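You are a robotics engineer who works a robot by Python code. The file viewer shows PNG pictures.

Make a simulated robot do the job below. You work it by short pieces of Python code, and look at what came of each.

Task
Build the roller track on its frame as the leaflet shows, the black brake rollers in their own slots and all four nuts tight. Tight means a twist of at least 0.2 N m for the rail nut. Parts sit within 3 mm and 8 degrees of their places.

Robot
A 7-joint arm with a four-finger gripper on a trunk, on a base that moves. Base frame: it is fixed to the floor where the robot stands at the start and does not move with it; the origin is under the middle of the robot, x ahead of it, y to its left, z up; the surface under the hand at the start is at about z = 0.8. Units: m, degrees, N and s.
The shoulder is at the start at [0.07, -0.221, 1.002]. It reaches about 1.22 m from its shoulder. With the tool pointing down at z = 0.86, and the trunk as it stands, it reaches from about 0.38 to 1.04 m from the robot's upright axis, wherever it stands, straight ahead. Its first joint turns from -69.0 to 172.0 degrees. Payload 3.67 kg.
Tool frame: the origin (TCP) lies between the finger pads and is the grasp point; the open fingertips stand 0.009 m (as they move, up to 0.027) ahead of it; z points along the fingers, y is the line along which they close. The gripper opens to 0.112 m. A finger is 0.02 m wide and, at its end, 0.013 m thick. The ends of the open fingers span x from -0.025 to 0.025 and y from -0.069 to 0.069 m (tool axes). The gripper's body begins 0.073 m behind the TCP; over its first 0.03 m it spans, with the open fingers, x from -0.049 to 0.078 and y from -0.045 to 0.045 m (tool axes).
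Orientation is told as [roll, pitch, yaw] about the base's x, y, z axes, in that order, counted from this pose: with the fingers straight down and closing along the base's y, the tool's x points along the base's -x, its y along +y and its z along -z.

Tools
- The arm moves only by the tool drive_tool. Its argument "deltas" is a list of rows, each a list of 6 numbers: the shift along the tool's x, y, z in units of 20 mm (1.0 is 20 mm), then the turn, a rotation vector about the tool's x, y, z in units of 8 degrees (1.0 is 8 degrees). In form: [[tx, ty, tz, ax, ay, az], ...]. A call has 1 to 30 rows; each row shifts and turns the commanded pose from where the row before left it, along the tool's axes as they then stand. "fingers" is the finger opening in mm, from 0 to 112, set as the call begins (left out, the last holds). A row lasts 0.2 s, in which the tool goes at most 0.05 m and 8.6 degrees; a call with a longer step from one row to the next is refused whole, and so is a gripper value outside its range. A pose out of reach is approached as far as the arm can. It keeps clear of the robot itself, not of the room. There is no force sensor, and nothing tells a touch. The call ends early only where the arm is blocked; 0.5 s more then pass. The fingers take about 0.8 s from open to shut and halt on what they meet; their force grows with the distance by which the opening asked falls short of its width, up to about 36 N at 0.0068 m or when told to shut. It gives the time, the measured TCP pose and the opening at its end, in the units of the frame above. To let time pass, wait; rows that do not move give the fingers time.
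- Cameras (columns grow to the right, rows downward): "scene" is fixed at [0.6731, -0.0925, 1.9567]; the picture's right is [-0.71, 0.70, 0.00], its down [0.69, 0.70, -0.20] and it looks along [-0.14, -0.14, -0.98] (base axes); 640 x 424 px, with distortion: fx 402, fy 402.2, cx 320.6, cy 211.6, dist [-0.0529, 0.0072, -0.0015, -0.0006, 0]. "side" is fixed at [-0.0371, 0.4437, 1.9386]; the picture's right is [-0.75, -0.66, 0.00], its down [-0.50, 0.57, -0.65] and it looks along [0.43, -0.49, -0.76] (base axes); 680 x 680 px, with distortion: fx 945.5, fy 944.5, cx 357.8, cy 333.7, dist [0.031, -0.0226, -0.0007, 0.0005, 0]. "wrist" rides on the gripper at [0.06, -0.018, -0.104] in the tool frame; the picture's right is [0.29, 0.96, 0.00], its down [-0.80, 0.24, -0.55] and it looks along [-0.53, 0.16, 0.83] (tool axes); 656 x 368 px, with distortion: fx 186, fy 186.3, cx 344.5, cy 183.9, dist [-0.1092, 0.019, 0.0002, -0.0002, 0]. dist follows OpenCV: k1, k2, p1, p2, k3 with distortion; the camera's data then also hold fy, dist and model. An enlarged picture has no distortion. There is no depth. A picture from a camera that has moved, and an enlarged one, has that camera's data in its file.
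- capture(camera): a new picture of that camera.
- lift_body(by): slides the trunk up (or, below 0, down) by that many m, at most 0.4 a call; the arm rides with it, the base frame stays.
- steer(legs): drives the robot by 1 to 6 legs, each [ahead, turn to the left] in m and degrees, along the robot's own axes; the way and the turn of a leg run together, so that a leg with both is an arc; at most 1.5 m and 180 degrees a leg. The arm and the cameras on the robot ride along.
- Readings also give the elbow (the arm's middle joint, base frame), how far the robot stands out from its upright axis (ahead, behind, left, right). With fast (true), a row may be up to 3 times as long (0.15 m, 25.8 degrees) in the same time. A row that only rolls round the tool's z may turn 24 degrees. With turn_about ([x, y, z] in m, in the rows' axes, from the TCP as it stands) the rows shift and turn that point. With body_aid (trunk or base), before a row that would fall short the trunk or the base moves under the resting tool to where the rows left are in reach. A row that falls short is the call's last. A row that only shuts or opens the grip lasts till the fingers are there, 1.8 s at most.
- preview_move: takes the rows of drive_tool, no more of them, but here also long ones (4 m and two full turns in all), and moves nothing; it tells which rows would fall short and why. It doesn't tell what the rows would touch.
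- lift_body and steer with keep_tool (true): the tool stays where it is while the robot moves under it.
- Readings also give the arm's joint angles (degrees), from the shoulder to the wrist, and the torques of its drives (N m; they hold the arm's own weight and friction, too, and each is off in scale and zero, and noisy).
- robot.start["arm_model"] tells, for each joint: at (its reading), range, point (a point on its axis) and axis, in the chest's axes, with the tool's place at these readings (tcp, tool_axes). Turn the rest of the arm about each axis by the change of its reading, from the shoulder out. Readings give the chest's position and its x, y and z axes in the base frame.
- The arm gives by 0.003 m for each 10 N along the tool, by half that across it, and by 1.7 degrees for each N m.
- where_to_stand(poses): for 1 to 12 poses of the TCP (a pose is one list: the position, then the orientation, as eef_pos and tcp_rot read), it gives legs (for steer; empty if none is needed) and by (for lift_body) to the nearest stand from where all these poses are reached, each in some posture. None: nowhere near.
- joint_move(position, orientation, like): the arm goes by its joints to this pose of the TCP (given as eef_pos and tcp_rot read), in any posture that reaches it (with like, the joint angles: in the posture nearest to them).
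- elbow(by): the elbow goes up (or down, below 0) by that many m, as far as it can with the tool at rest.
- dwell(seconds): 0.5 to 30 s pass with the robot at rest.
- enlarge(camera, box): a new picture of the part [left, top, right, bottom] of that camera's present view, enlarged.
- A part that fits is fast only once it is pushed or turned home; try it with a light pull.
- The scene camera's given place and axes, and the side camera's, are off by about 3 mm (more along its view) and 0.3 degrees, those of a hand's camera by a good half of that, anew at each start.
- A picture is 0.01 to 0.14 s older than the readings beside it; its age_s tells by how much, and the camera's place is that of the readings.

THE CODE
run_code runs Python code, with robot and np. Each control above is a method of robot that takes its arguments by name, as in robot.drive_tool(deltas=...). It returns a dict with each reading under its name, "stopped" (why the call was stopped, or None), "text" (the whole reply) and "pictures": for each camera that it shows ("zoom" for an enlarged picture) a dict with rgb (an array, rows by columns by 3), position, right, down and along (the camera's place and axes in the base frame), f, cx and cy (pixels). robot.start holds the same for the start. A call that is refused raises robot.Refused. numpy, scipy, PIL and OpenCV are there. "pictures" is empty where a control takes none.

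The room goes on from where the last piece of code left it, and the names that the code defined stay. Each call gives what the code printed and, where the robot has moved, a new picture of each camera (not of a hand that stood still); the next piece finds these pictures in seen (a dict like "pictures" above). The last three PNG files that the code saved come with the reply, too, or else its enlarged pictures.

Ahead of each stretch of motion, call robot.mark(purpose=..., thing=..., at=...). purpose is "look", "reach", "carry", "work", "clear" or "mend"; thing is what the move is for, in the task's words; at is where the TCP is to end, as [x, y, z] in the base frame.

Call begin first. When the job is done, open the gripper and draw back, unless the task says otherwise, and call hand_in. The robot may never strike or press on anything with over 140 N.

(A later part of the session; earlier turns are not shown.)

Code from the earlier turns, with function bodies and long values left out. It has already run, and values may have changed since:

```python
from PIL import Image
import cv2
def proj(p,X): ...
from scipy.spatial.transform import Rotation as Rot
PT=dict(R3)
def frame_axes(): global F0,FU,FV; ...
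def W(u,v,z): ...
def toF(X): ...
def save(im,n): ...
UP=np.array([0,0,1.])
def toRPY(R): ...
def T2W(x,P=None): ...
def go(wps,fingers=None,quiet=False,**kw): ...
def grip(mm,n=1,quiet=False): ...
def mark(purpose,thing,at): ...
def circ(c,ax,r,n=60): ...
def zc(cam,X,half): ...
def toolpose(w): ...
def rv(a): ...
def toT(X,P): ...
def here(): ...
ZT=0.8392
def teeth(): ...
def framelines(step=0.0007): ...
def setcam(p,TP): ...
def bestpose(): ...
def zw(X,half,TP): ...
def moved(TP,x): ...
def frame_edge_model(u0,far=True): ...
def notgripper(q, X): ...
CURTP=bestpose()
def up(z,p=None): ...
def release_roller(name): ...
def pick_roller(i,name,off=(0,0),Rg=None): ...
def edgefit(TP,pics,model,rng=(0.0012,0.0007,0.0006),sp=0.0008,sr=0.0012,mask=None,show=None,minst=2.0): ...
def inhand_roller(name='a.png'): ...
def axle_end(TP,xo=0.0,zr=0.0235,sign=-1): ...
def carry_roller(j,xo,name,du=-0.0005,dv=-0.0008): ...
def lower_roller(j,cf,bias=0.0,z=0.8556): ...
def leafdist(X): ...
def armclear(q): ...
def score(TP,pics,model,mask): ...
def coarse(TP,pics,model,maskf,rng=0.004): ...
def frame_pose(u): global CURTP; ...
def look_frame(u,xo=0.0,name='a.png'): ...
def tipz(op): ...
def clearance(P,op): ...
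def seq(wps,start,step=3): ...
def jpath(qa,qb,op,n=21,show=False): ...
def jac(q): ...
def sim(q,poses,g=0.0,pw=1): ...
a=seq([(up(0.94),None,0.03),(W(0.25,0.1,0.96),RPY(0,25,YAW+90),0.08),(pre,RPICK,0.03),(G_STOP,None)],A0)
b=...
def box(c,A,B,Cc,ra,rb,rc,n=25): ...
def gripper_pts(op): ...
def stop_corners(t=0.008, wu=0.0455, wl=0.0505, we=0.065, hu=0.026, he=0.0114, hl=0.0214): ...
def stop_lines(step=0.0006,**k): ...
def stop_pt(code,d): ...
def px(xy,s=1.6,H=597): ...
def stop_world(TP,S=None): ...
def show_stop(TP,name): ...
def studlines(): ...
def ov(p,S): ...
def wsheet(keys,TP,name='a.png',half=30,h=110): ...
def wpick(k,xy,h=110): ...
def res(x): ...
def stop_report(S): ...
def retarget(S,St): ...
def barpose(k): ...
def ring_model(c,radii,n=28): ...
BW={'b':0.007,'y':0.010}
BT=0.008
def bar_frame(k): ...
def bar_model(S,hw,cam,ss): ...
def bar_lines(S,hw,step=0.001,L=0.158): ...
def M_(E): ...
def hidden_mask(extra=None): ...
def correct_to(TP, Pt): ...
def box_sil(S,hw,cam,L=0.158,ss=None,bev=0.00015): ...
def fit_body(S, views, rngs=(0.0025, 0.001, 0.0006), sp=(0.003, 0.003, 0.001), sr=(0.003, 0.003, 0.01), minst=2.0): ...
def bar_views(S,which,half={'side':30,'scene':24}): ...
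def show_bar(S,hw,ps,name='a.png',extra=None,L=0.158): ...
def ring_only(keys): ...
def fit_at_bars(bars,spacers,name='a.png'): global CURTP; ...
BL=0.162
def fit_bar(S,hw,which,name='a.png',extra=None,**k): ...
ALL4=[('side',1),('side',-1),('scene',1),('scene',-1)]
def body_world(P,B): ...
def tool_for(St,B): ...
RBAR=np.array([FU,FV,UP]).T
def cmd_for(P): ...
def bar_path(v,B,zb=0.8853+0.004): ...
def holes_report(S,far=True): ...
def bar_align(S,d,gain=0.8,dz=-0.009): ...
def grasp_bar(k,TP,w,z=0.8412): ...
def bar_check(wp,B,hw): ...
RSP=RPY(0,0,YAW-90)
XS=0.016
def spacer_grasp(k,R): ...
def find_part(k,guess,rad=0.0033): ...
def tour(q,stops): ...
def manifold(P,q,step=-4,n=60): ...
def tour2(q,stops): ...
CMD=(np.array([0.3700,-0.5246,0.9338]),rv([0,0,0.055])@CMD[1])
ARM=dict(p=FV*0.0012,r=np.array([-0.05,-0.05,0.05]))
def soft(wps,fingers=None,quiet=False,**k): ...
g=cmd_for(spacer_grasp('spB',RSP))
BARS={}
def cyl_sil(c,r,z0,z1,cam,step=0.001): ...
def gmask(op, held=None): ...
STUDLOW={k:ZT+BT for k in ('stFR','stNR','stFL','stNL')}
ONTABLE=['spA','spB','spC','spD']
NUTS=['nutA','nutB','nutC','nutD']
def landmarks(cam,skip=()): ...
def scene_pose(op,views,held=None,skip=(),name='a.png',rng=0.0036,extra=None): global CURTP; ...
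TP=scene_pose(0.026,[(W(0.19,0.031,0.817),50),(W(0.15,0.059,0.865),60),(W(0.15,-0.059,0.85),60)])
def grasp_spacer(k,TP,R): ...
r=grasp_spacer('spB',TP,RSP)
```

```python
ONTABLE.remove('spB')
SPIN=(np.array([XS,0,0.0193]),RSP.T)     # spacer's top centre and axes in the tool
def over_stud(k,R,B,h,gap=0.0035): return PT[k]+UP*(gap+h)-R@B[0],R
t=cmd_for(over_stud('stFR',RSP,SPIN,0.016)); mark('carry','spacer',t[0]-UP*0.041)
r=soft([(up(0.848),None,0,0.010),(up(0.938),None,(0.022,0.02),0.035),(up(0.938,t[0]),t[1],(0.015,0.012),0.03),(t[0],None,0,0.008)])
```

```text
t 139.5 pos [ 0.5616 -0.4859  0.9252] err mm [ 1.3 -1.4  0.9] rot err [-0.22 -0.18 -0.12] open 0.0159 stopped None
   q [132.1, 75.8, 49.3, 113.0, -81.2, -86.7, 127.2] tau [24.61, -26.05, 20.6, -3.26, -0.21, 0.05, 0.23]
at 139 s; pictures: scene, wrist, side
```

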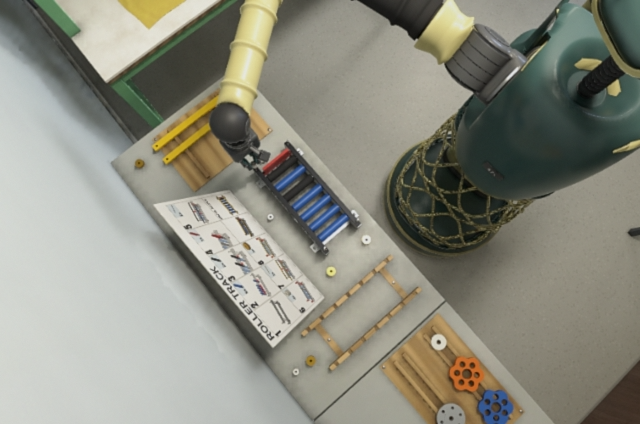

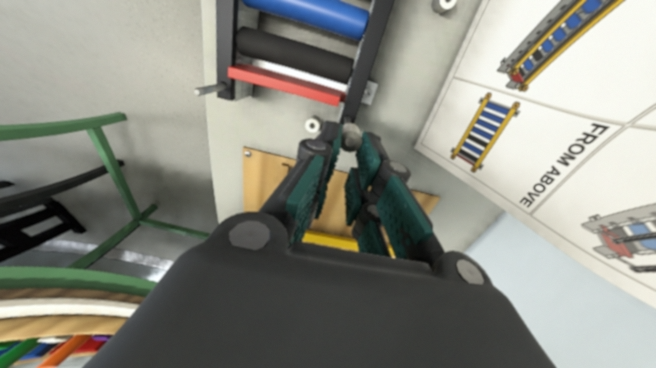

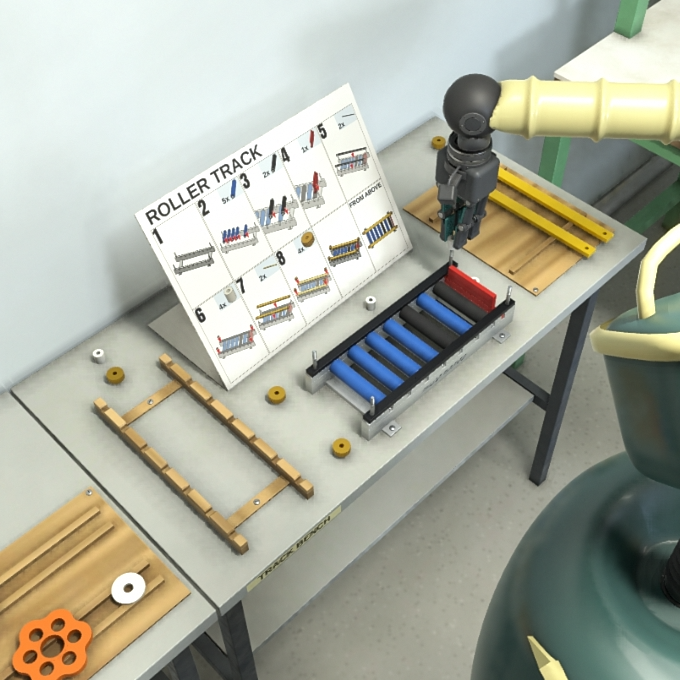

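```python
import inspect
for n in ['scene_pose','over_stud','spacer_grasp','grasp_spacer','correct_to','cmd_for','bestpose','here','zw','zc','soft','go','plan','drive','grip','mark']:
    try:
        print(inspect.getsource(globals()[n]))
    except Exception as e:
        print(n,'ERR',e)
```

```text
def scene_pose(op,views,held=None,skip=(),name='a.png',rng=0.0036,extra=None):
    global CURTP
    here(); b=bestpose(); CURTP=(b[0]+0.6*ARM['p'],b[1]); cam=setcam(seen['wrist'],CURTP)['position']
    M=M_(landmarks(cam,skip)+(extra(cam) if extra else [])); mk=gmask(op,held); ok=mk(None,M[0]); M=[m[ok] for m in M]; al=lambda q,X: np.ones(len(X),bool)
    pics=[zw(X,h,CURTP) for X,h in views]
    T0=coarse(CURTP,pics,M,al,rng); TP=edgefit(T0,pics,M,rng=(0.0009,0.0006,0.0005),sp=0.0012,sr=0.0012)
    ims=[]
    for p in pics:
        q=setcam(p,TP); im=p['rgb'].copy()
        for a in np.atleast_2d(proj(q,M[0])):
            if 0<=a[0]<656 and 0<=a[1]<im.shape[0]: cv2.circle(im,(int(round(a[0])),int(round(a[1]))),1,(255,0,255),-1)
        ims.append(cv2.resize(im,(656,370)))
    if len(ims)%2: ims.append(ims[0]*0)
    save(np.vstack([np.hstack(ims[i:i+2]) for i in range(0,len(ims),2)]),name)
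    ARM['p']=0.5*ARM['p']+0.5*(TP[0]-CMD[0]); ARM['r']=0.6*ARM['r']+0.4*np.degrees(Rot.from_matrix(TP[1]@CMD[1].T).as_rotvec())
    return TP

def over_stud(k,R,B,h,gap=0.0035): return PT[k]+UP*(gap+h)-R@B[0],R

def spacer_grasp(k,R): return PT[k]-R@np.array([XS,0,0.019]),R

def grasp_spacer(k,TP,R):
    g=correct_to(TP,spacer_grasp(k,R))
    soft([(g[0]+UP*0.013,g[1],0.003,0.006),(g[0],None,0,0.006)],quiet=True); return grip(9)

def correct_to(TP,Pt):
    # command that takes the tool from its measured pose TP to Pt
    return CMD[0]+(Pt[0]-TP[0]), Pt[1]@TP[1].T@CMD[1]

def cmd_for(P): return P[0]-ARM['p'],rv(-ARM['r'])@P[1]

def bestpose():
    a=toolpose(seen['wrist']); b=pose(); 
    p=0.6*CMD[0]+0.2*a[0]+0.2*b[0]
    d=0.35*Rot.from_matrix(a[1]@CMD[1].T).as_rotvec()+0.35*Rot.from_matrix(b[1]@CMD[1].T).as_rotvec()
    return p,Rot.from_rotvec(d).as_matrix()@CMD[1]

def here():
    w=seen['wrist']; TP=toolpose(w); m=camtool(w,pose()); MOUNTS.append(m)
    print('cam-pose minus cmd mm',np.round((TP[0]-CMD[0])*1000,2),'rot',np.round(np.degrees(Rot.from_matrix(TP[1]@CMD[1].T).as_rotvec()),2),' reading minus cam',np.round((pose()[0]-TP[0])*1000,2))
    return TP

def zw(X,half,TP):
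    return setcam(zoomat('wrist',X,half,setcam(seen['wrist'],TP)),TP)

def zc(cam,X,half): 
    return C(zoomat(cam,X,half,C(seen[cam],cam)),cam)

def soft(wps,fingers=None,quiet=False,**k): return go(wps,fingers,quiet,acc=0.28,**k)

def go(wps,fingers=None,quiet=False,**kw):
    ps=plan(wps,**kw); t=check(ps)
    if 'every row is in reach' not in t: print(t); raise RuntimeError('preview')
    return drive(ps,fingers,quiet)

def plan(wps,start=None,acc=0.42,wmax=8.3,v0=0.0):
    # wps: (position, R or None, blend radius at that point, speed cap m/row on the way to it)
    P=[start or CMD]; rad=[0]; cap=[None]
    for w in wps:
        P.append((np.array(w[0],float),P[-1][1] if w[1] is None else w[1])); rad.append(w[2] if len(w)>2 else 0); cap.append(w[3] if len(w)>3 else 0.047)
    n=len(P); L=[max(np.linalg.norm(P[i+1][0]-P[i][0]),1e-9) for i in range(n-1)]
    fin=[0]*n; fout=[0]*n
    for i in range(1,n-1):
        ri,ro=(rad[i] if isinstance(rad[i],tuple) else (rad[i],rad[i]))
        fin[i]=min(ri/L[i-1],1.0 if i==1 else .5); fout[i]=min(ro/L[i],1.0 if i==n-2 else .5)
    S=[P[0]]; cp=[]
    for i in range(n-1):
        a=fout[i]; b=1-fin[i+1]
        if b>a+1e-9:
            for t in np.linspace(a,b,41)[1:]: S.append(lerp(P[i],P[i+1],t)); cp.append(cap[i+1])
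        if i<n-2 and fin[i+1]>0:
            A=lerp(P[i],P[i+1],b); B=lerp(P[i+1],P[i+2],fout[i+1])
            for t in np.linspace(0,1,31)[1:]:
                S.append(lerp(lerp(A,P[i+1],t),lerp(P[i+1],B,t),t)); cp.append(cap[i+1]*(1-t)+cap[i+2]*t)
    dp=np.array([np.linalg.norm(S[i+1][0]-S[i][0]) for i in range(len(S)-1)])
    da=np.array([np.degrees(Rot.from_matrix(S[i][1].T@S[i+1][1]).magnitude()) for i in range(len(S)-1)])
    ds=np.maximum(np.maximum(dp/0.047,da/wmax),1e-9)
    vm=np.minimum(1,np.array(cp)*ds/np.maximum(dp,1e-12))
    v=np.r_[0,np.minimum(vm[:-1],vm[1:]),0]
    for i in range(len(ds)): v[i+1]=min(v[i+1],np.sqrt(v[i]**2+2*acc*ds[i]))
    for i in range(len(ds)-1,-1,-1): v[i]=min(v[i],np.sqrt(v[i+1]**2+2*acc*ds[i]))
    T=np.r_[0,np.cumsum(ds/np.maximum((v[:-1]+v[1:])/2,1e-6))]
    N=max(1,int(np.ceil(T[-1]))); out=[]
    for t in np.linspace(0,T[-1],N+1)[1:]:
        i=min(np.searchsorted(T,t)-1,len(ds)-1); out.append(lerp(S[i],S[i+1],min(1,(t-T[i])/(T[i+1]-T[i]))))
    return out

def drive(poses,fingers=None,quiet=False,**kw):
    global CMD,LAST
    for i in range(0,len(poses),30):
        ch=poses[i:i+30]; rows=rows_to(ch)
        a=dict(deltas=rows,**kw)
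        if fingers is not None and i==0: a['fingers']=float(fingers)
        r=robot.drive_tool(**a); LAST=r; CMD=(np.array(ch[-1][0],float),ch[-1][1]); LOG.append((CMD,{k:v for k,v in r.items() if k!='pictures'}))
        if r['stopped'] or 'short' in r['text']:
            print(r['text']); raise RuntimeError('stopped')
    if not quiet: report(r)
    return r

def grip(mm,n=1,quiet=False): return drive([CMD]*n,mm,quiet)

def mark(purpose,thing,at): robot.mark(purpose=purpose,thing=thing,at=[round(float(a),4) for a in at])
at 139 s; pictures: none, as the robot has not moved
```

```python
X=PT['stFR']
a=zc('side',X,0.035); b=zc('scene',X,0.05)
save(np.hstack([cv2.resize(a['rgb'],(640,640)),cv2.resize(b['rgb'],(640,640))]),'b.png')
save(cv2.resize(seen['wrist']['rgb'],None,fx=2,fy=2,interpolation=cv2.INTER_CUBIC),'c.png')
print(CMD[0],toRPY(CMD[1]))
```

```text
Traceback (most recent call last):
  File "code109", line 2, in <module>
    a=zc('side',X,0.035); b=zc('scene',X,0.05)
  File "code21", line 8, in zc
    return C(zoomat(cam,X,half,C(seen[cam],cam)),cam)
             ~~~~~~^^^^^^^^^^^^^^^^^^^^^^^^^^^^^
  File "code7", line 27, in zoomat
    return zoom(cam,[l,t,r,b])
  File "code2", line 3, in zoom
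    r=robot.enlarge(camera=cam,box=list(box)); p=r['pictures']['zoom']
Refused: the box must be [left, top, right, bottom]
at 139 s; pictures: none, as the robot has not moved
```

```python
X=PT['stFR']
a=zc('side',X,40); b=zc('scene',X,40)
save(np.hstack([cv2.resize(a['rgb'],(640,640)),cv2.resize(b['rgb'],(966,640))]),'b.png')
save(cv2.resize(seen['wrist']['rgb'],None,fx=2,fy=2,interpolation=cv2.INTER_CUBIC),'c.png')
print(CMD[0],toRPY(CMD[1]))
```

```text
[ 0.5603 -0.4845  0.9243] [ -0.0935   0.111  -93.7754]
at 139 s; pictures: b.png, c.png
```

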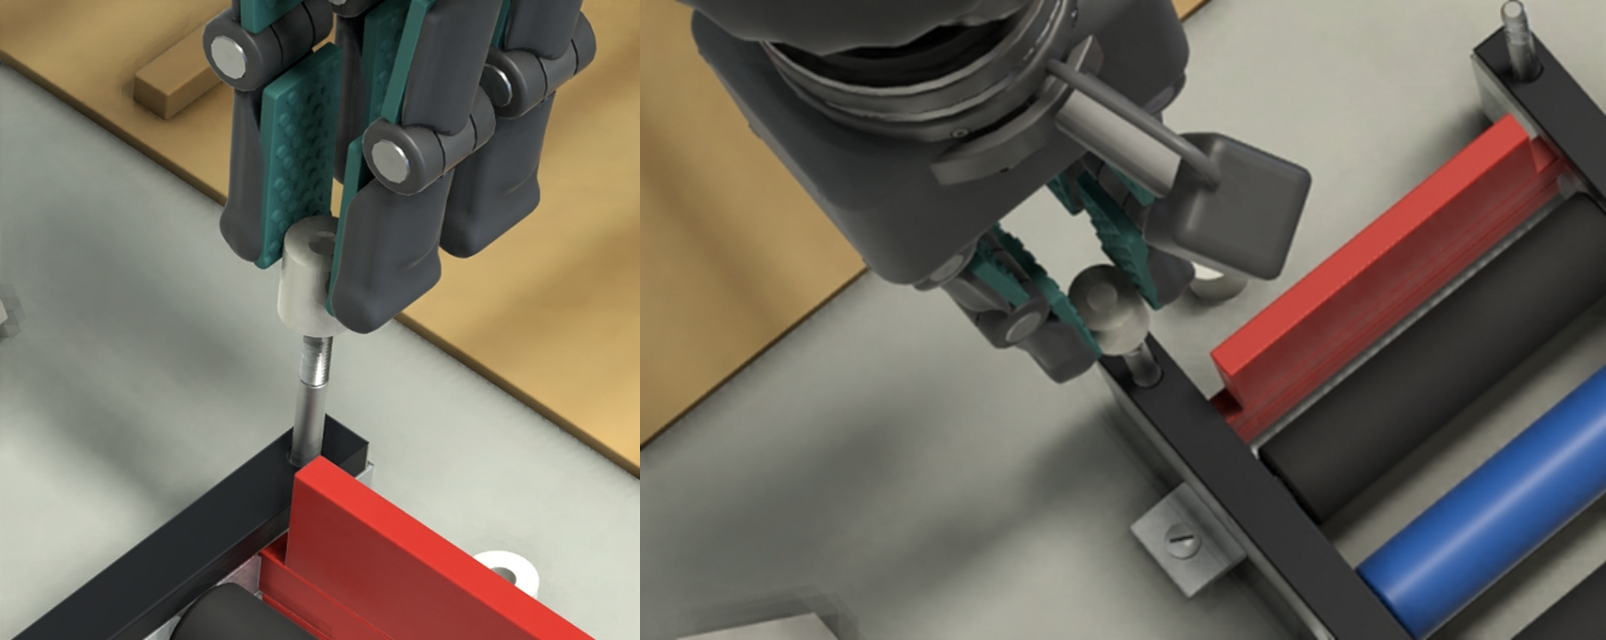

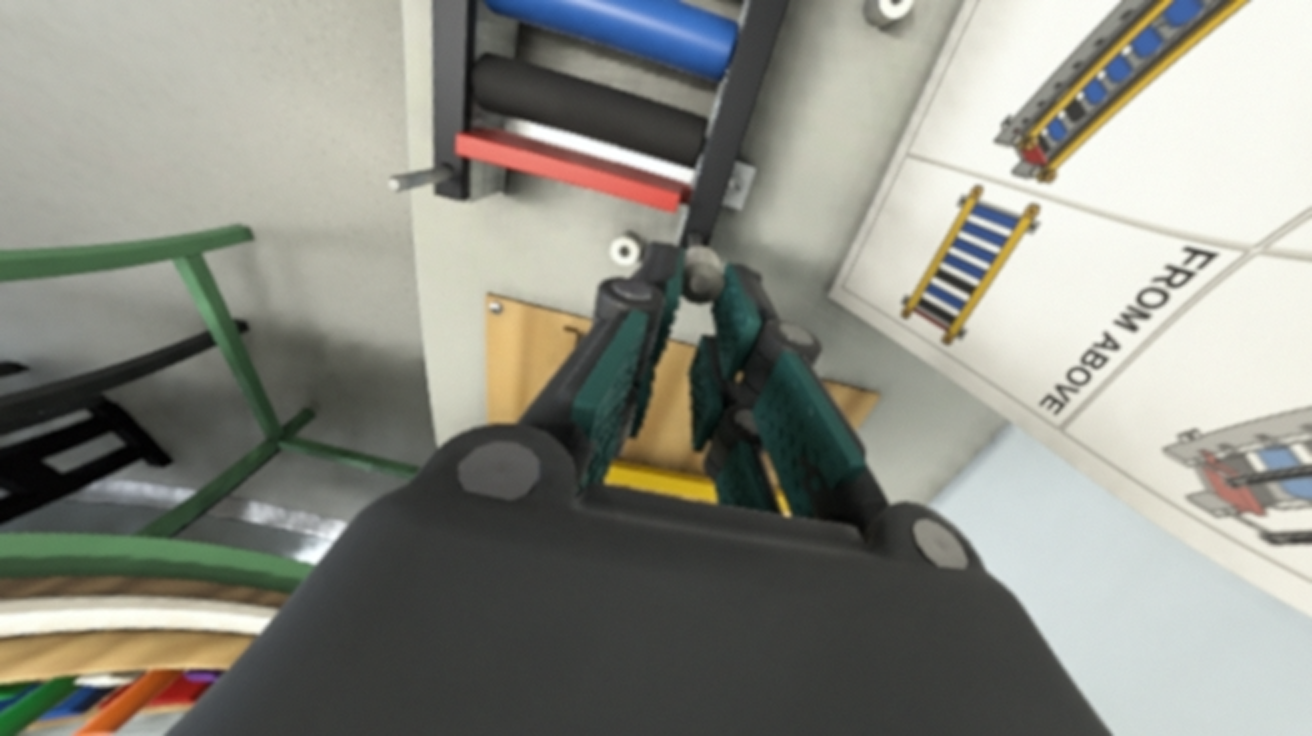

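```python
def occl(X,cam,TP,op,m=0.0008):
    # True where a finger hides the point from cam
    t=tipz(op); o=toT(cam,TP); P=toT(X,TP); D=P-o; hid=np.zeros(len(P),bool)
    B=[]
    for sy in (1,-1):
        for xa,xb in ((.005,.0255),(-.0255,-.005)):
            ys=sorted([sy*(op/2+.0003),sy*(op/2+.014)]); B.append(([xa-m,ys[0],t-.047],[xb+m,ys[1],t+m]))
            ys=sorted([sy*(op/2+.002),sy*(op/2+.026)]); B.append(([xa-m,ys[0],-.075],[xb+m,ys[1],t-.036]))
    B.append(([-.049,-.045,-.2],[.078,.045,-.073]))
    for lo,hi in B:
        with np.errstate(divide='ignore',invalid='ignore'):
            a=(np.array(lo)-o)/D; b=(np.array(hi)-o)/D
        t0=np.minimum(a,b).max(1); t1=np.maximum(a,b).min(1)
        hid|=(t0<t1)&(t0<0.999)&(t1>0)&(t0>0)
    return hid
def cyl_model(S,cam,r,z0,z1,hole=None,n=48,step=0.0008,top=True):
    # local frame: origin at the top centre, z up; z0<z1 local
    c=toT(cam,S); e=np.r_[c[:2]/np.linalg.norm(c[:2]),0]; E=[]
    E+=cyl_sil(np.zeros(3),r,z0+.001,z1-.0008,c,step)
    for a in np.linspace(0,2*np.pi,n,endpoint=False):
        d=np.array([np.cos(a),np.sin(a),0]); t=np.cross(UP,d); k=d@e
        if top and abs(k)>0.2: E.append((d*r+UP*z1,d,t))
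        if k>0.25: E.append((d*r+UP*z0,d,t))
        if hole and top: E.append((d*hole+UP*z1,d,t))
    return E
def spacer_mf(TP,op):
    def mf(S,p):
        M=M_(cyl_model(S,p['position'],0.008,-0.016,0,0.0033)); ok=~occl(T2W(M[0],S),p['position'],TP,op); return [m[ok] for m in M]
    return mf
def overlay(S,views,name='a.png',extra=None,sz=600):
    ims=[]
    for p,mf in views:
        im=p['rgb'].copy(); X=T2W(mf(S,p)[0],S)
        for a in np.atleast_2d(proj(p,X)): cv2.circle(im,(int(round(a[0]*16)),int(round(a[1]*16))),16,(255,0,255),-1,cv2.LINE_AA,4)
        if extra is not None:
            for a in np.atleast_2d(proj(p,extra)):
                if np.all(np.abs(a)<3000): cv2.circle(im,(int(round(a[0]*16)),int(round(a[1]*16))),14,(0,220,0),-1,cv2.LINE_AA,4)
        H,Wd=im.shape[:2]; l=(Wd-H)//2; ims.append(cv2.resize(im[:,l:l+H],(sz,sz),interpolation=cv2.INTER_CUBIC))
    save(np.hstack(ims),name)
def studmodel(k,cam=None):
    return np.vstack([circ(PT[k],UP,.002,16)]+[circ(up(z,PT[k]),UP,.003,20) for z in (0.8843,0.8685)])
TPn=(CMD[0]+ARM['p'],CMD[1]); S0=(T2W(SPIN[0],TPn),np.eye(3))
c=S0[0]-UP*0.014
ps=[zc('side',c,22),zc('scene',c,20)]
mf=spacer_mf(TPn,0.016); V=[(p,mf) for p in ps]
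S=fit_body(S0,V,sp=(.003,.003,.002),sr=(.02,.02,1e-4))
overlay(S,V,extra=studmodel('stFR'),sz=800)
bot=T2W([0,0,-.016],S); print('bottom minus stud tip (u,v,z) mm',np.round([(bot-PT['stFR'])@a*1e3 for a in (FU,FV,UP)],2),'axis',S[1][:,2])
```

```text
body fit n 71 med 0.063 shift [ 0.88 -0.46  0.49] turn [ 0.28 -0.25  0.  ] sd [0.96 1.44 1.63] [0.68 0.71 0.01]
bottom minus stud tip (u,v,z) mm [0.28 0.95 4.02] axis [-0.0044 -0.0048  1.    ]
at 139 s; pictures: a.png
```

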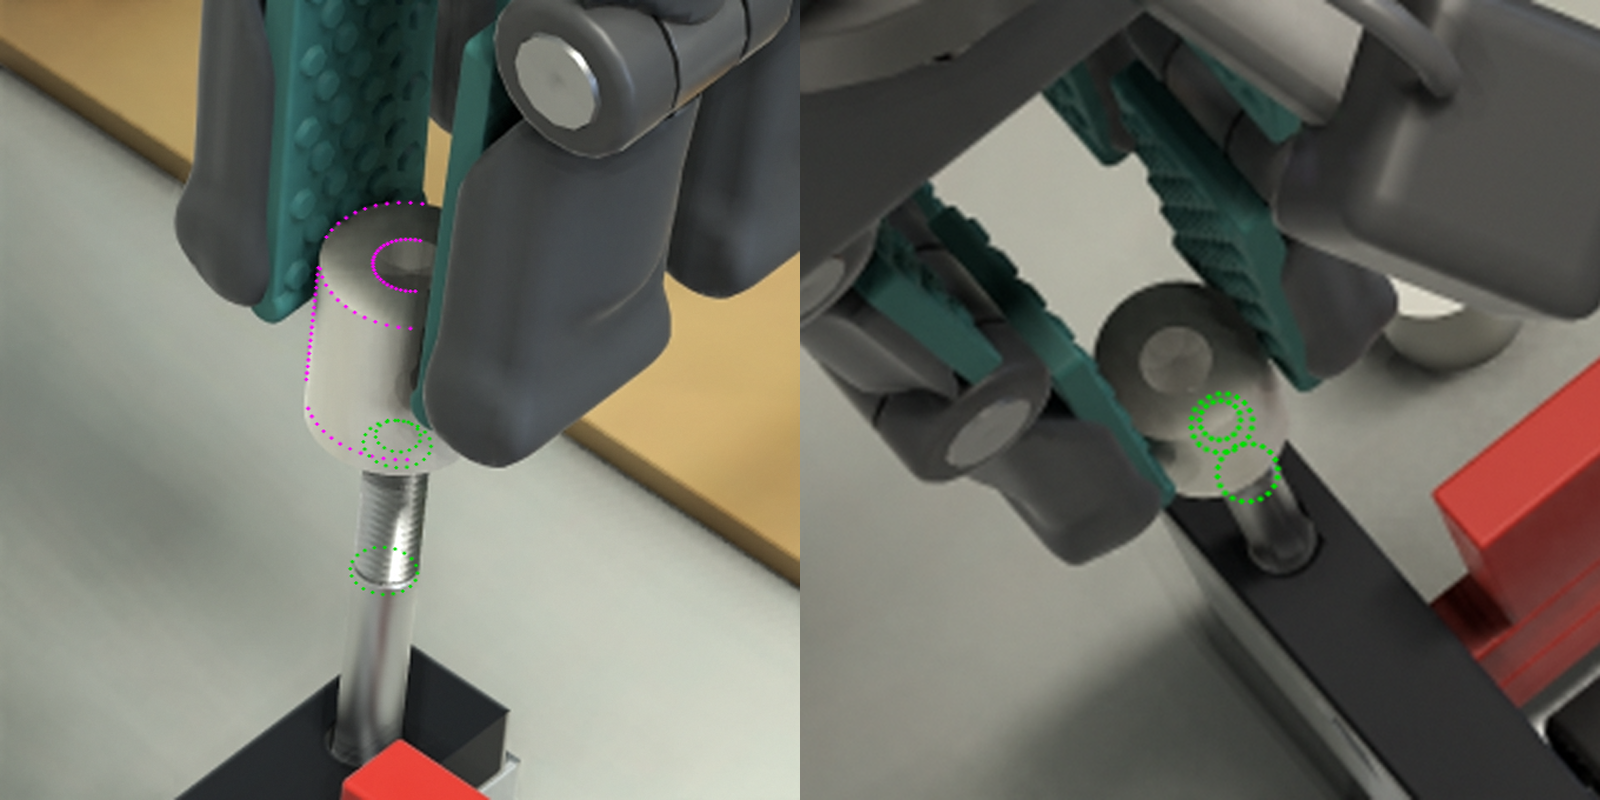

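```python
def occl(X,cam,TP,op,m=0.0008):
    t=tipz(op); o=toT(cam,TP); P=toT(X,TP); D=P-o; hid=np.zeros(len(P),bool)
    B=[]
    for sy in (1,-1):
        for xa,xb in ((.005,.0255),(-.0255,-.005)):
            ys=sorted([sy*(op/2+.0003),sy*(op/2+.014)]); B.append(([xa-m,ys[0],t-.047],[xb+m,ys[1],t+m]))
            ys=sorted([sy*(op/2+.004),sy*(op/2+.024)]); B.append(([xa-m,ys[0],-.06],[xb+m,ys[1],t-.036]))
    for lo,hi in B:
        with np.errstate(divide='ignore',invalid='ignore'):
            a=(np.array(lo)-o)/D; b=(np.array(hi)-o)/D
        t0=np.minimum(a,b).max(1); t1=np.maximum(a,b).min(1)
        hid|=(t0<t1)&(t0<0.999)&(t1>0)&(t0>0)
    return hid
SH=0.016
def spacer_mf(TP,op):
    def mf(S,p):
        M=M_(cyl_model(S,p['position'],0.008,-SH,0,0.0033)); ok=~occl(T2W(M[0],S),p['position'],TP,op); return [m[ok] for m in M]
    return mf
mf=spacer_mf(TPn,0.016); V=[(p,mf) for p in ps]
for SH in (0.016,0.017,0.018,0.019):
    S=fit_body(S0,V,sp=(.003,.003,.002),sr=(.02,.02,1e-4))
    bot=T2W([0,0,-SH],S); print(SH,'bottom minus stud tip (u,v,z) mm',np.round([(bot-PT['stFR'])@a*1e3 for a in (FU,FV,UP)],2),'axis',S[1][:,2], 'top',S[0])
SH=0.018; S=fit_body(S0,V,sp=(.003,.003,.002),sr=(.02,.02,1e-4))
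overlay(S,V,extra=studmodel('stFR'),sz=800)
```

```text
body fit n 183 med 0.111 shift [ 0.92 -0.3   0.6 ] turn [ 1.17  0.76 -0.  ] sd [0.06 0.08 0.14] [0.5  0.47 0.01]
0.016 bottom minus stud tip (u,v,z) mm [-0.12  0.68  4.14] axis [ 0.0133 -0.0205  0.9997] top [ 0.5644 -0.4691  0.9054]
body fit n 194 med 0.130 shift [ 0.94 -0.36  0.48] turn [ 1.31  0.67 -0.  ] sd [0.06 0.08 0.14] [0.43 0.44 0.01]
0.017 bottom minus stud tip (u,v,z) mm [-0.12  0.71  3.01] axis [ 0.0116 -0.0228  0.9997] top [ 0.5644 -0.4691  0.9053]
body fit n 198 med 0.083 shift [ 0.92 -0.29  0.66] turn [0.29 0.56 0.  ] sd [0.06 0.08 0.12] [0.37 0.43 0.01]
0.018 bottom minus stud tip (u,v,z) mm [0.12 0.73 2.19] axis [ 0.0097 -0.005   0.9999] top [ 0.5644 -0.4691  0.9055]
body fit n 200 med 0.135 shift [ 0.91 -0.29  0.69] turn [-0.58  0.51  0.  ] sd [0.06 0.08 0.13] [0.4  0.45 0.01]
0.019 bottom minus stud tip (u,v,z) mm [0.39 0.75 1.22] axis [0.0089 0.0101 0.9999] top [ 0.5644 -0.4691  0.9055]
body fit n 198 med 0.083 shift [ 0.92 -0.29  0.66] turn [0.29 0.56 0.  ] sd [0.06 0.08 0.12] [0.37 0.43 0.01]
at 139 s; pictures: a.png
```

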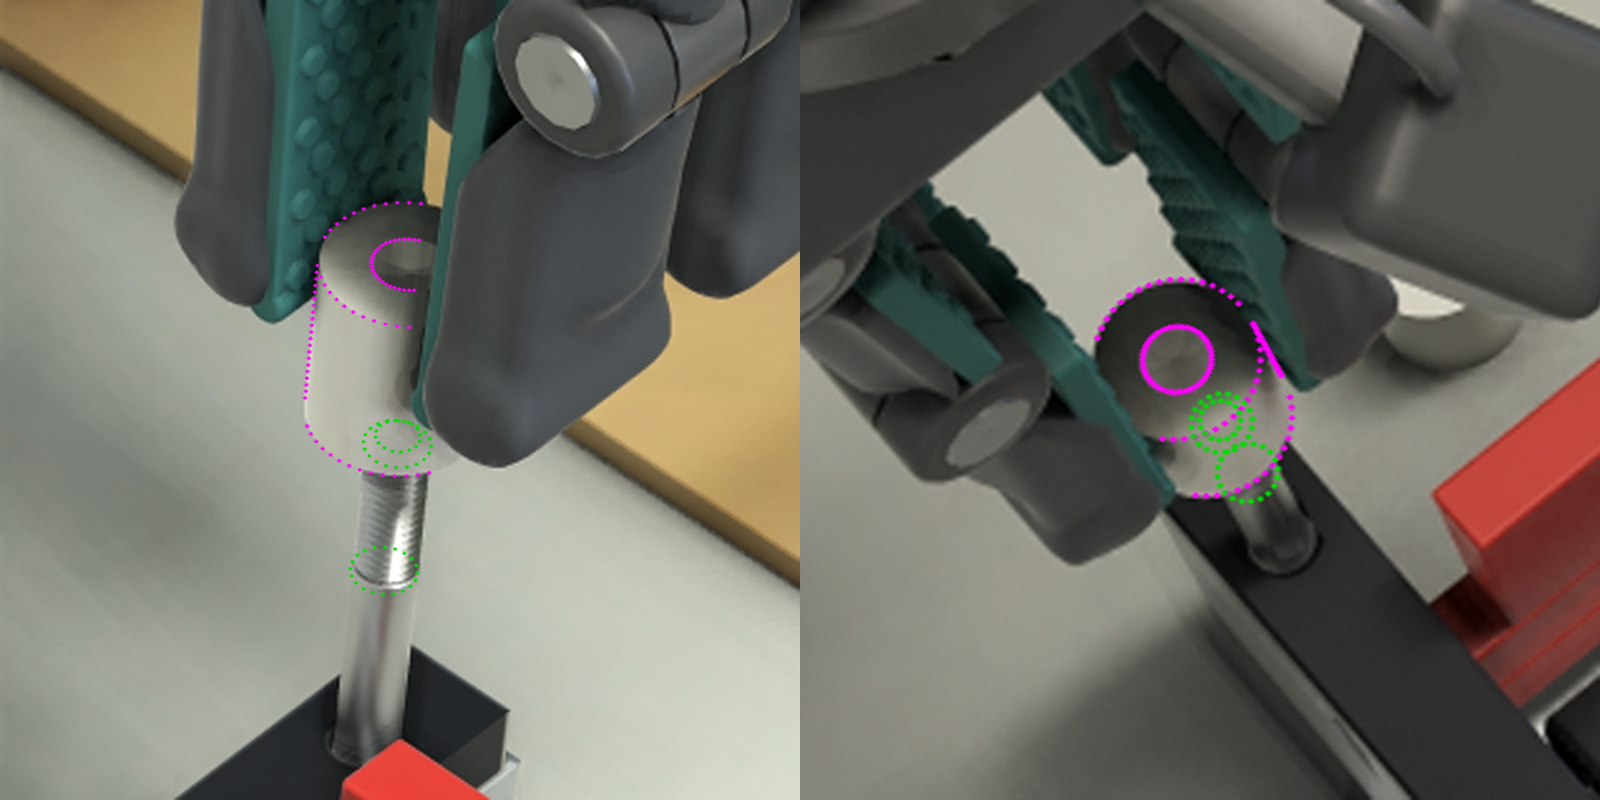

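```python
SH=0.018
def sp_report(S,k):
    bot=T2W([0,0,-SH],S); d=bot-PT[k]; print('bottom minus stud tip (u,v,z) mm',np.round([d@a*1e3 for a in (FU,FV,UP)],2),'axis',np.round(S[1][:,2],4),'bottom z %.4f'%bot[2]); return d
d=sp_report(S,'stFR'); SREL=(S[0]-CMD[0],S[1])
p1=CMD[0]-np.r_[d[:2],0]
mark('carry','white spacer',up(CMD[0][2]-(T2W([0,0,-SH],S)[2]-0.8472),p1))
soft([(p1-UP*0.0008,None,0.0005,0.003),(p1-UP*0.008,None,0,0.003)])
def fit_spacer(k,cams=(('side',22),('scene',20)),op=0.016):
    TPn=(CMD[0]+ARM['p'],CMD[1]); S0=(CMD[0]+SREL[0],np.eye(3)); c=S0[0]-UP*0.014
    mf=spacer_mf(TPn,op); V=[(zc(cam,c,h),mf) for cam,h in cams]
    S=fit_body(S0,V,sp=(.003,.003,.002),sr=(.02,.02,1e-4)); overlay(S,V,extra=studmodel(k),sz=700); d=sp_report(S,k); return S,d
```

```text
bottom minus stud tip (u,v,z) mm [0.12 0.73 2.19] axis [ 0.0097 -0.005   0.9999] bottom z 0.8875
t 140.3 pos [ 0.5597 -0.4849  0.9167] err mm [ 0.1 -0.5  0.4] rot err [-0.23 -0.28 -0.12] open 0.0159 stopped None
   q [131.7, 75.9, 48.8, 113.3, -81.7, -85.9, 127.4] tau [23.7, -26.28, 20.42, -3.54, -0.04, 0.12, 0.17]
at 140 s; pictures: scene, wrist, side
```

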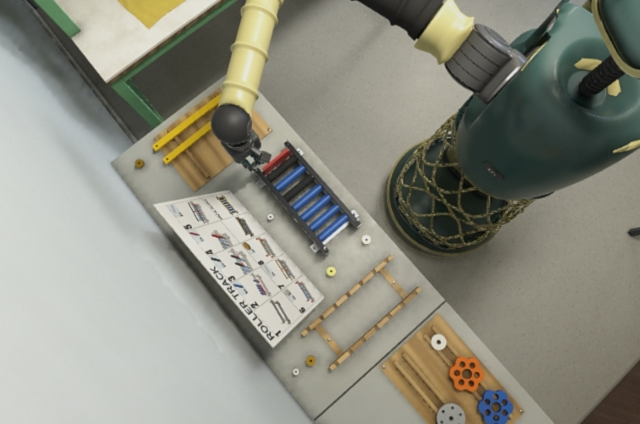

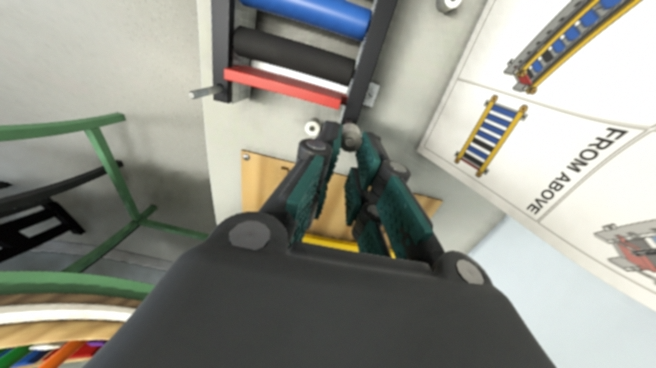

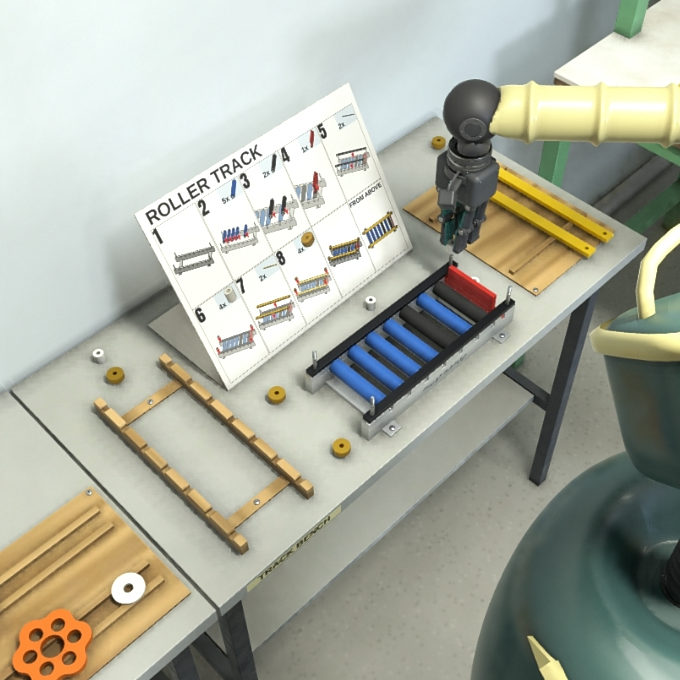

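```python
S,d=fit_spacer('stFR'); print((S[0]-CMD[0]-SREL[0])*1e3)
```

```text
body fit n 202 med 0.089 shift [-0.42  0.62  0.09] turn [0.03 0.51 0.  ] sd [0.06 0.08 0.12] [0.35 0.42 0.01]
bottom minus stud tip (u,v,z) mm [-0.51 -0.44 -5.72] axis [ 0.0089 -0.0005  1.    ] bottom z 0.8796
[-0.4196  0.6164  0.0938]
at 140 s; pictures: a.png
```

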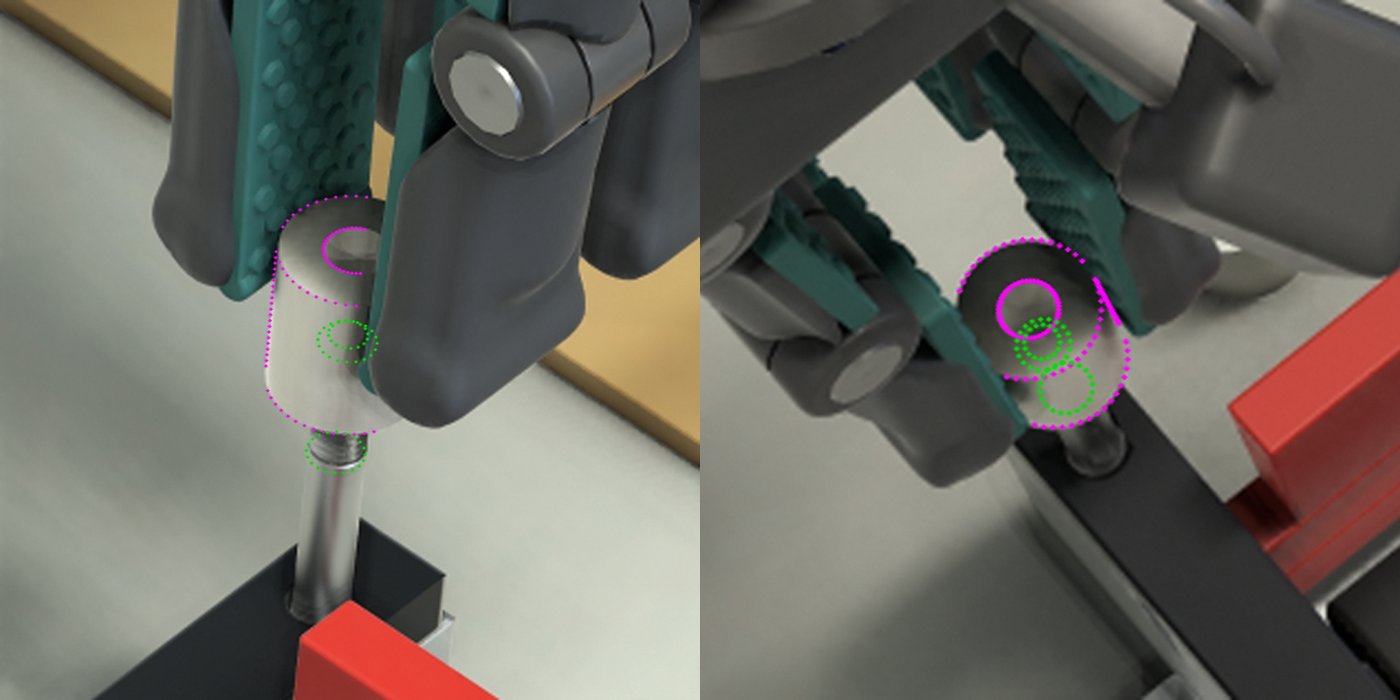

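```python
def free_mf(S,p): return M_(cyl_model(S,p['position'],0.008,-SH,0,0.0033))
ims=[]
for k in ('spC','spD'):
    S0=(PT[k].copy(),np.eye(3)); V=[(zc(cam,PT[k]-UP*.008,16),free_mf) for cam in ('side','scene')]
    S_=fit_body(S0,V,sp=(.003,.003,.003),sr=(.001,.001,1e-4)); print(k,S_[0]); overlay(S_,V,'t.png',sz=400); ims.append(np.array(Image.open('t.png')))
    PT[k+'2']=S_[0]
save(np.hstack(ims),'a.png')
ims=[]
for k in ('nutA','nutB','nutC','nutD'):
    col=[]
    for cam in ('side','scene'):
        p=zc(cam,PT[k]-UP*.006,18 if cam=='side' else 14); H,Wd=p['rgb'].shape[:2]; l=(Wd-H)//2; col.append(cv2.resize(p['rgb'][:,l:l+H],(400,400),interpolation=cv2.INTER_CUBIC))
    ims.append(np.vstack(col))
save(np.hstack(ims),'b.png')
```

```text
body fit n 304 med 0.068 shift [-0.02  0.03 -0.02] turn [-0.  0. -0.] sd [0.04 0.05 0.09] [0.06 0.06 0.01]
spC [ 0.6278 -0.347   0.8172]
body fit n 304 med 0.063 shift [ 0.02  0.08 -0.02] turn [-0. -0. -0.] sd [0.05 0.03 0.09] [0.06 0.06 0.01]
spD [0.8687 0.0121 0.8172]
at 140 s; pictures: t.png, a.png, b.png
```

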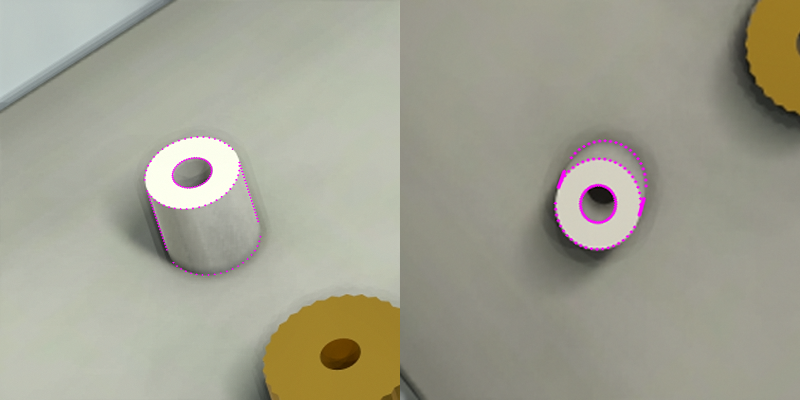

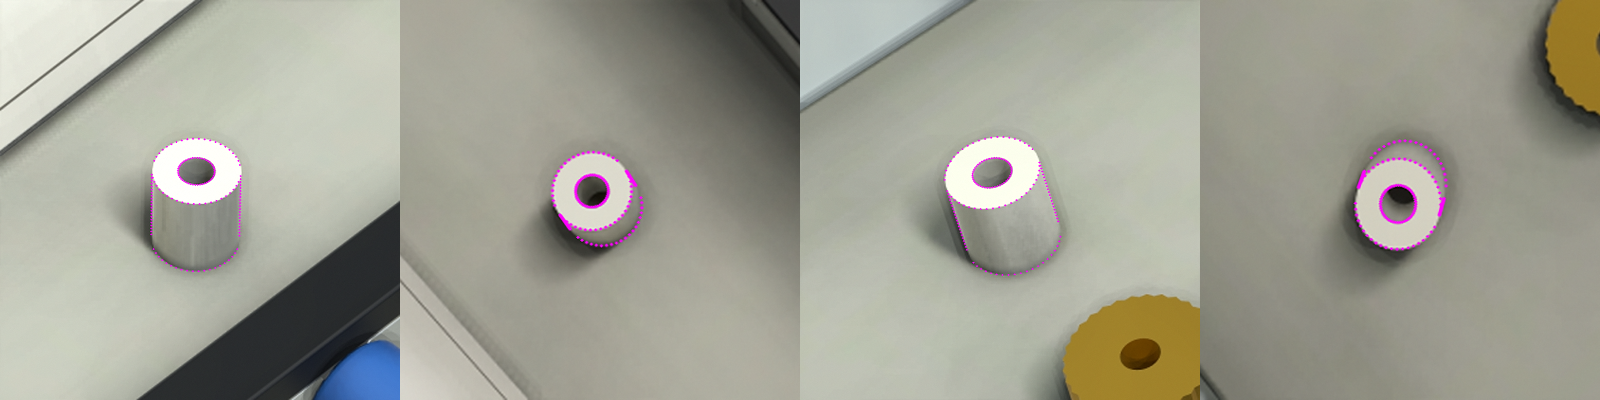

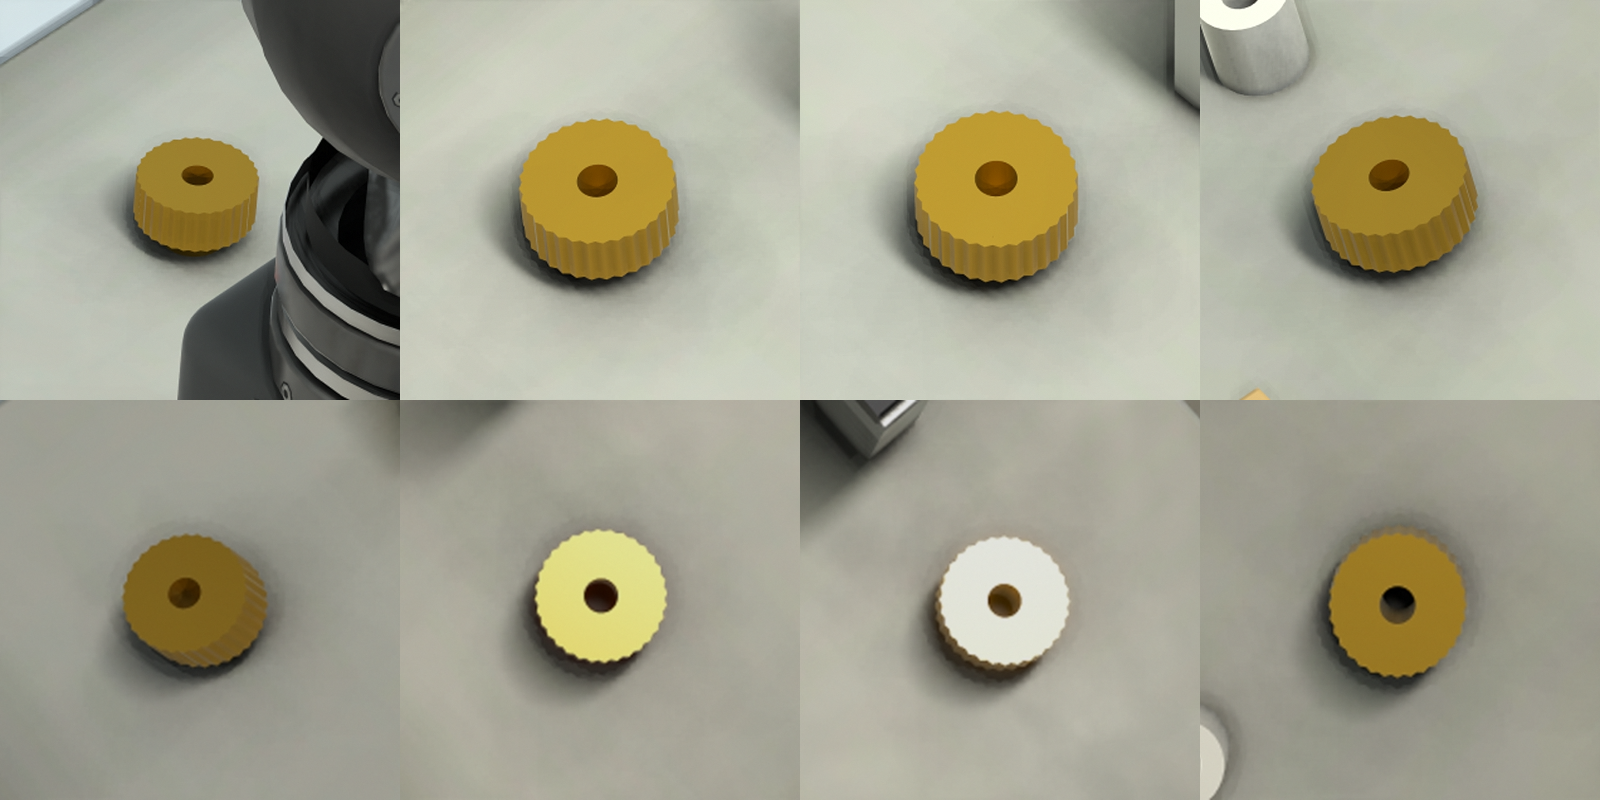

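```python
ZTAB=0.7992
for k in ('spC','spD'): PT[k]=PT.pop(k+'2')
bot=T2W([0,0,-SH],S); p1=CMD[0]-0.7*np.r_[d[:2],0]-UP*(bot[2]-0.8472-0.0002)
mark('carry','white spacer',p1)
soft([(p1+UP*0.004,None,0.002,0.008),(p1,None,0,0.003)])
STUDLOW['stFR']=0.8652
XS=0.018
g=cmd_for(spacer_grasp('spA',RSP)); pre=g[0]+UP*0.021
print(toF(CMD[0]),toF(g[0]))
mark('clear','white spacer',CMD[0]+FU*0.031+UP*0.008)
grip(26,quiet=True)
mark('reach','white spacer',g[0])
a=CMD[0]+FU*0.032+UP*0.008
soft([(a,None,0.008,0.014),(up(a[2]-0.004,pre)+FU*0.002,g[1],0.012,0.014),(pre,g[1],0,0.009)])
```

```text
t 142.0 pos [ 0.561  -0.484   0.8846] err mm [1.1 0.7 0.4] rot err [-0.22 -0.18 -0.12] open 0.0159 stopped None
   q [129.9, 75.8, 47.1, 113.5, -83.3, -82.8, 127.6] tau [24.47, -24.33, 20.67, -2.75, -0.15, 0.1, 0.16]
[0.1662 0.0565 0.8842] [0.1933 0.0234 0.8365]
t 144.9 pos [ 0.5273 -0.5111  0.8569] err mm [ 2.3 -1.5 -0.6] rot err [-0.22 -0.18 -0.12] open 0.026 stopped None
   q [131.4, 81.7, 44.6, 116.2, -87.0, -83.6, 125.9] tau [20.73, -26.69, 20.3, -1.81, -0.15, 0.11, 0.12]
at 145 s; pictures: scene, wrist, side
```

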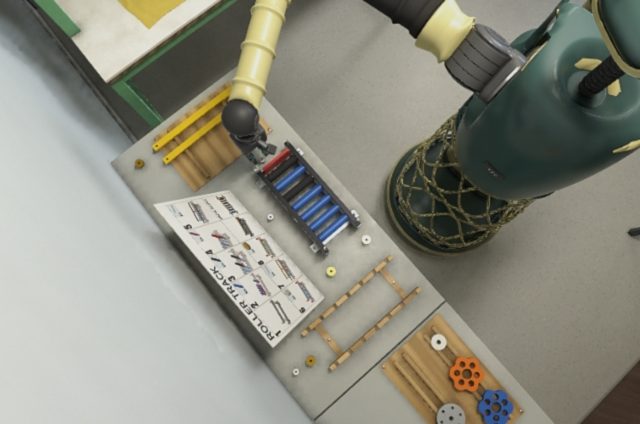

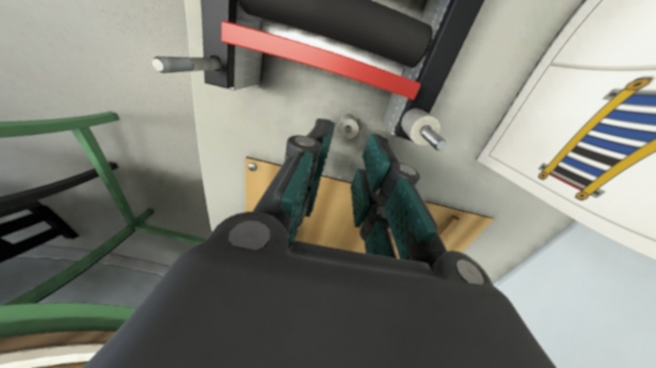

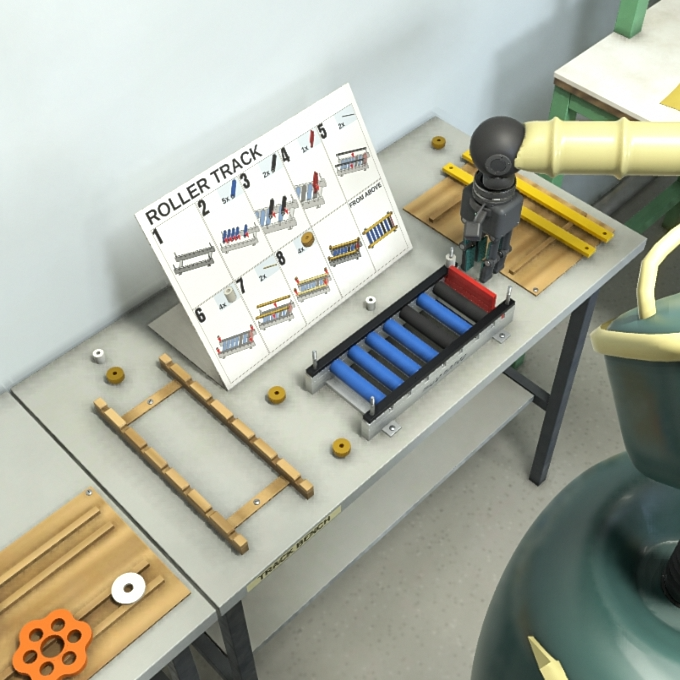

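```python
TP=scene_pose(0.026,[(PT['spA'],55),(W(0.15,-0.059,0.86),60),(W(0.15,0.059,0.87),55),(W(0.09,0.059,0.845),55)])
print('target minus now mm (u,v,z)',[round(float((spacer_grasp('spA',RSP)[0]-TP[0])@a*1e3),2) for a in (FU,FV,UP)])
S0=(up(0.8652,PT['stFR']),np.eye(3)); V=[(zc(cam,S0[0]-UP*.008,18),free_mf) for cam in ('side',)]
S_=fit_body(S0,V,sp=(.0003,.0003,.003),sr=(.001,.001,1e-4)); overlay(S_,V,'b.png')
```

```text
cam-pose minus cmd mm [ 3.26 -0.03 -0.56] rot [-0.16 -0.23 -0.19]  reading minus cam [-0.96 -1.51 -0.08]
edgefit n 285 med 0.073 minus cmd: frame mm [ 0.65  3.77 -0.91] rot [-0.15 -0.15 -0.08]
target minus now mm (u,v,z) [-0.53, -1.61, -20.34]
body fit n 144 med 0.040 shift [0.22 0.15 0.4 ] turn [ 0. -0.  0.] sd [0.17 0.25 0.3 ] [0.06 0.06 0.01]
at 145 s; pictures: a.png, b.png
```

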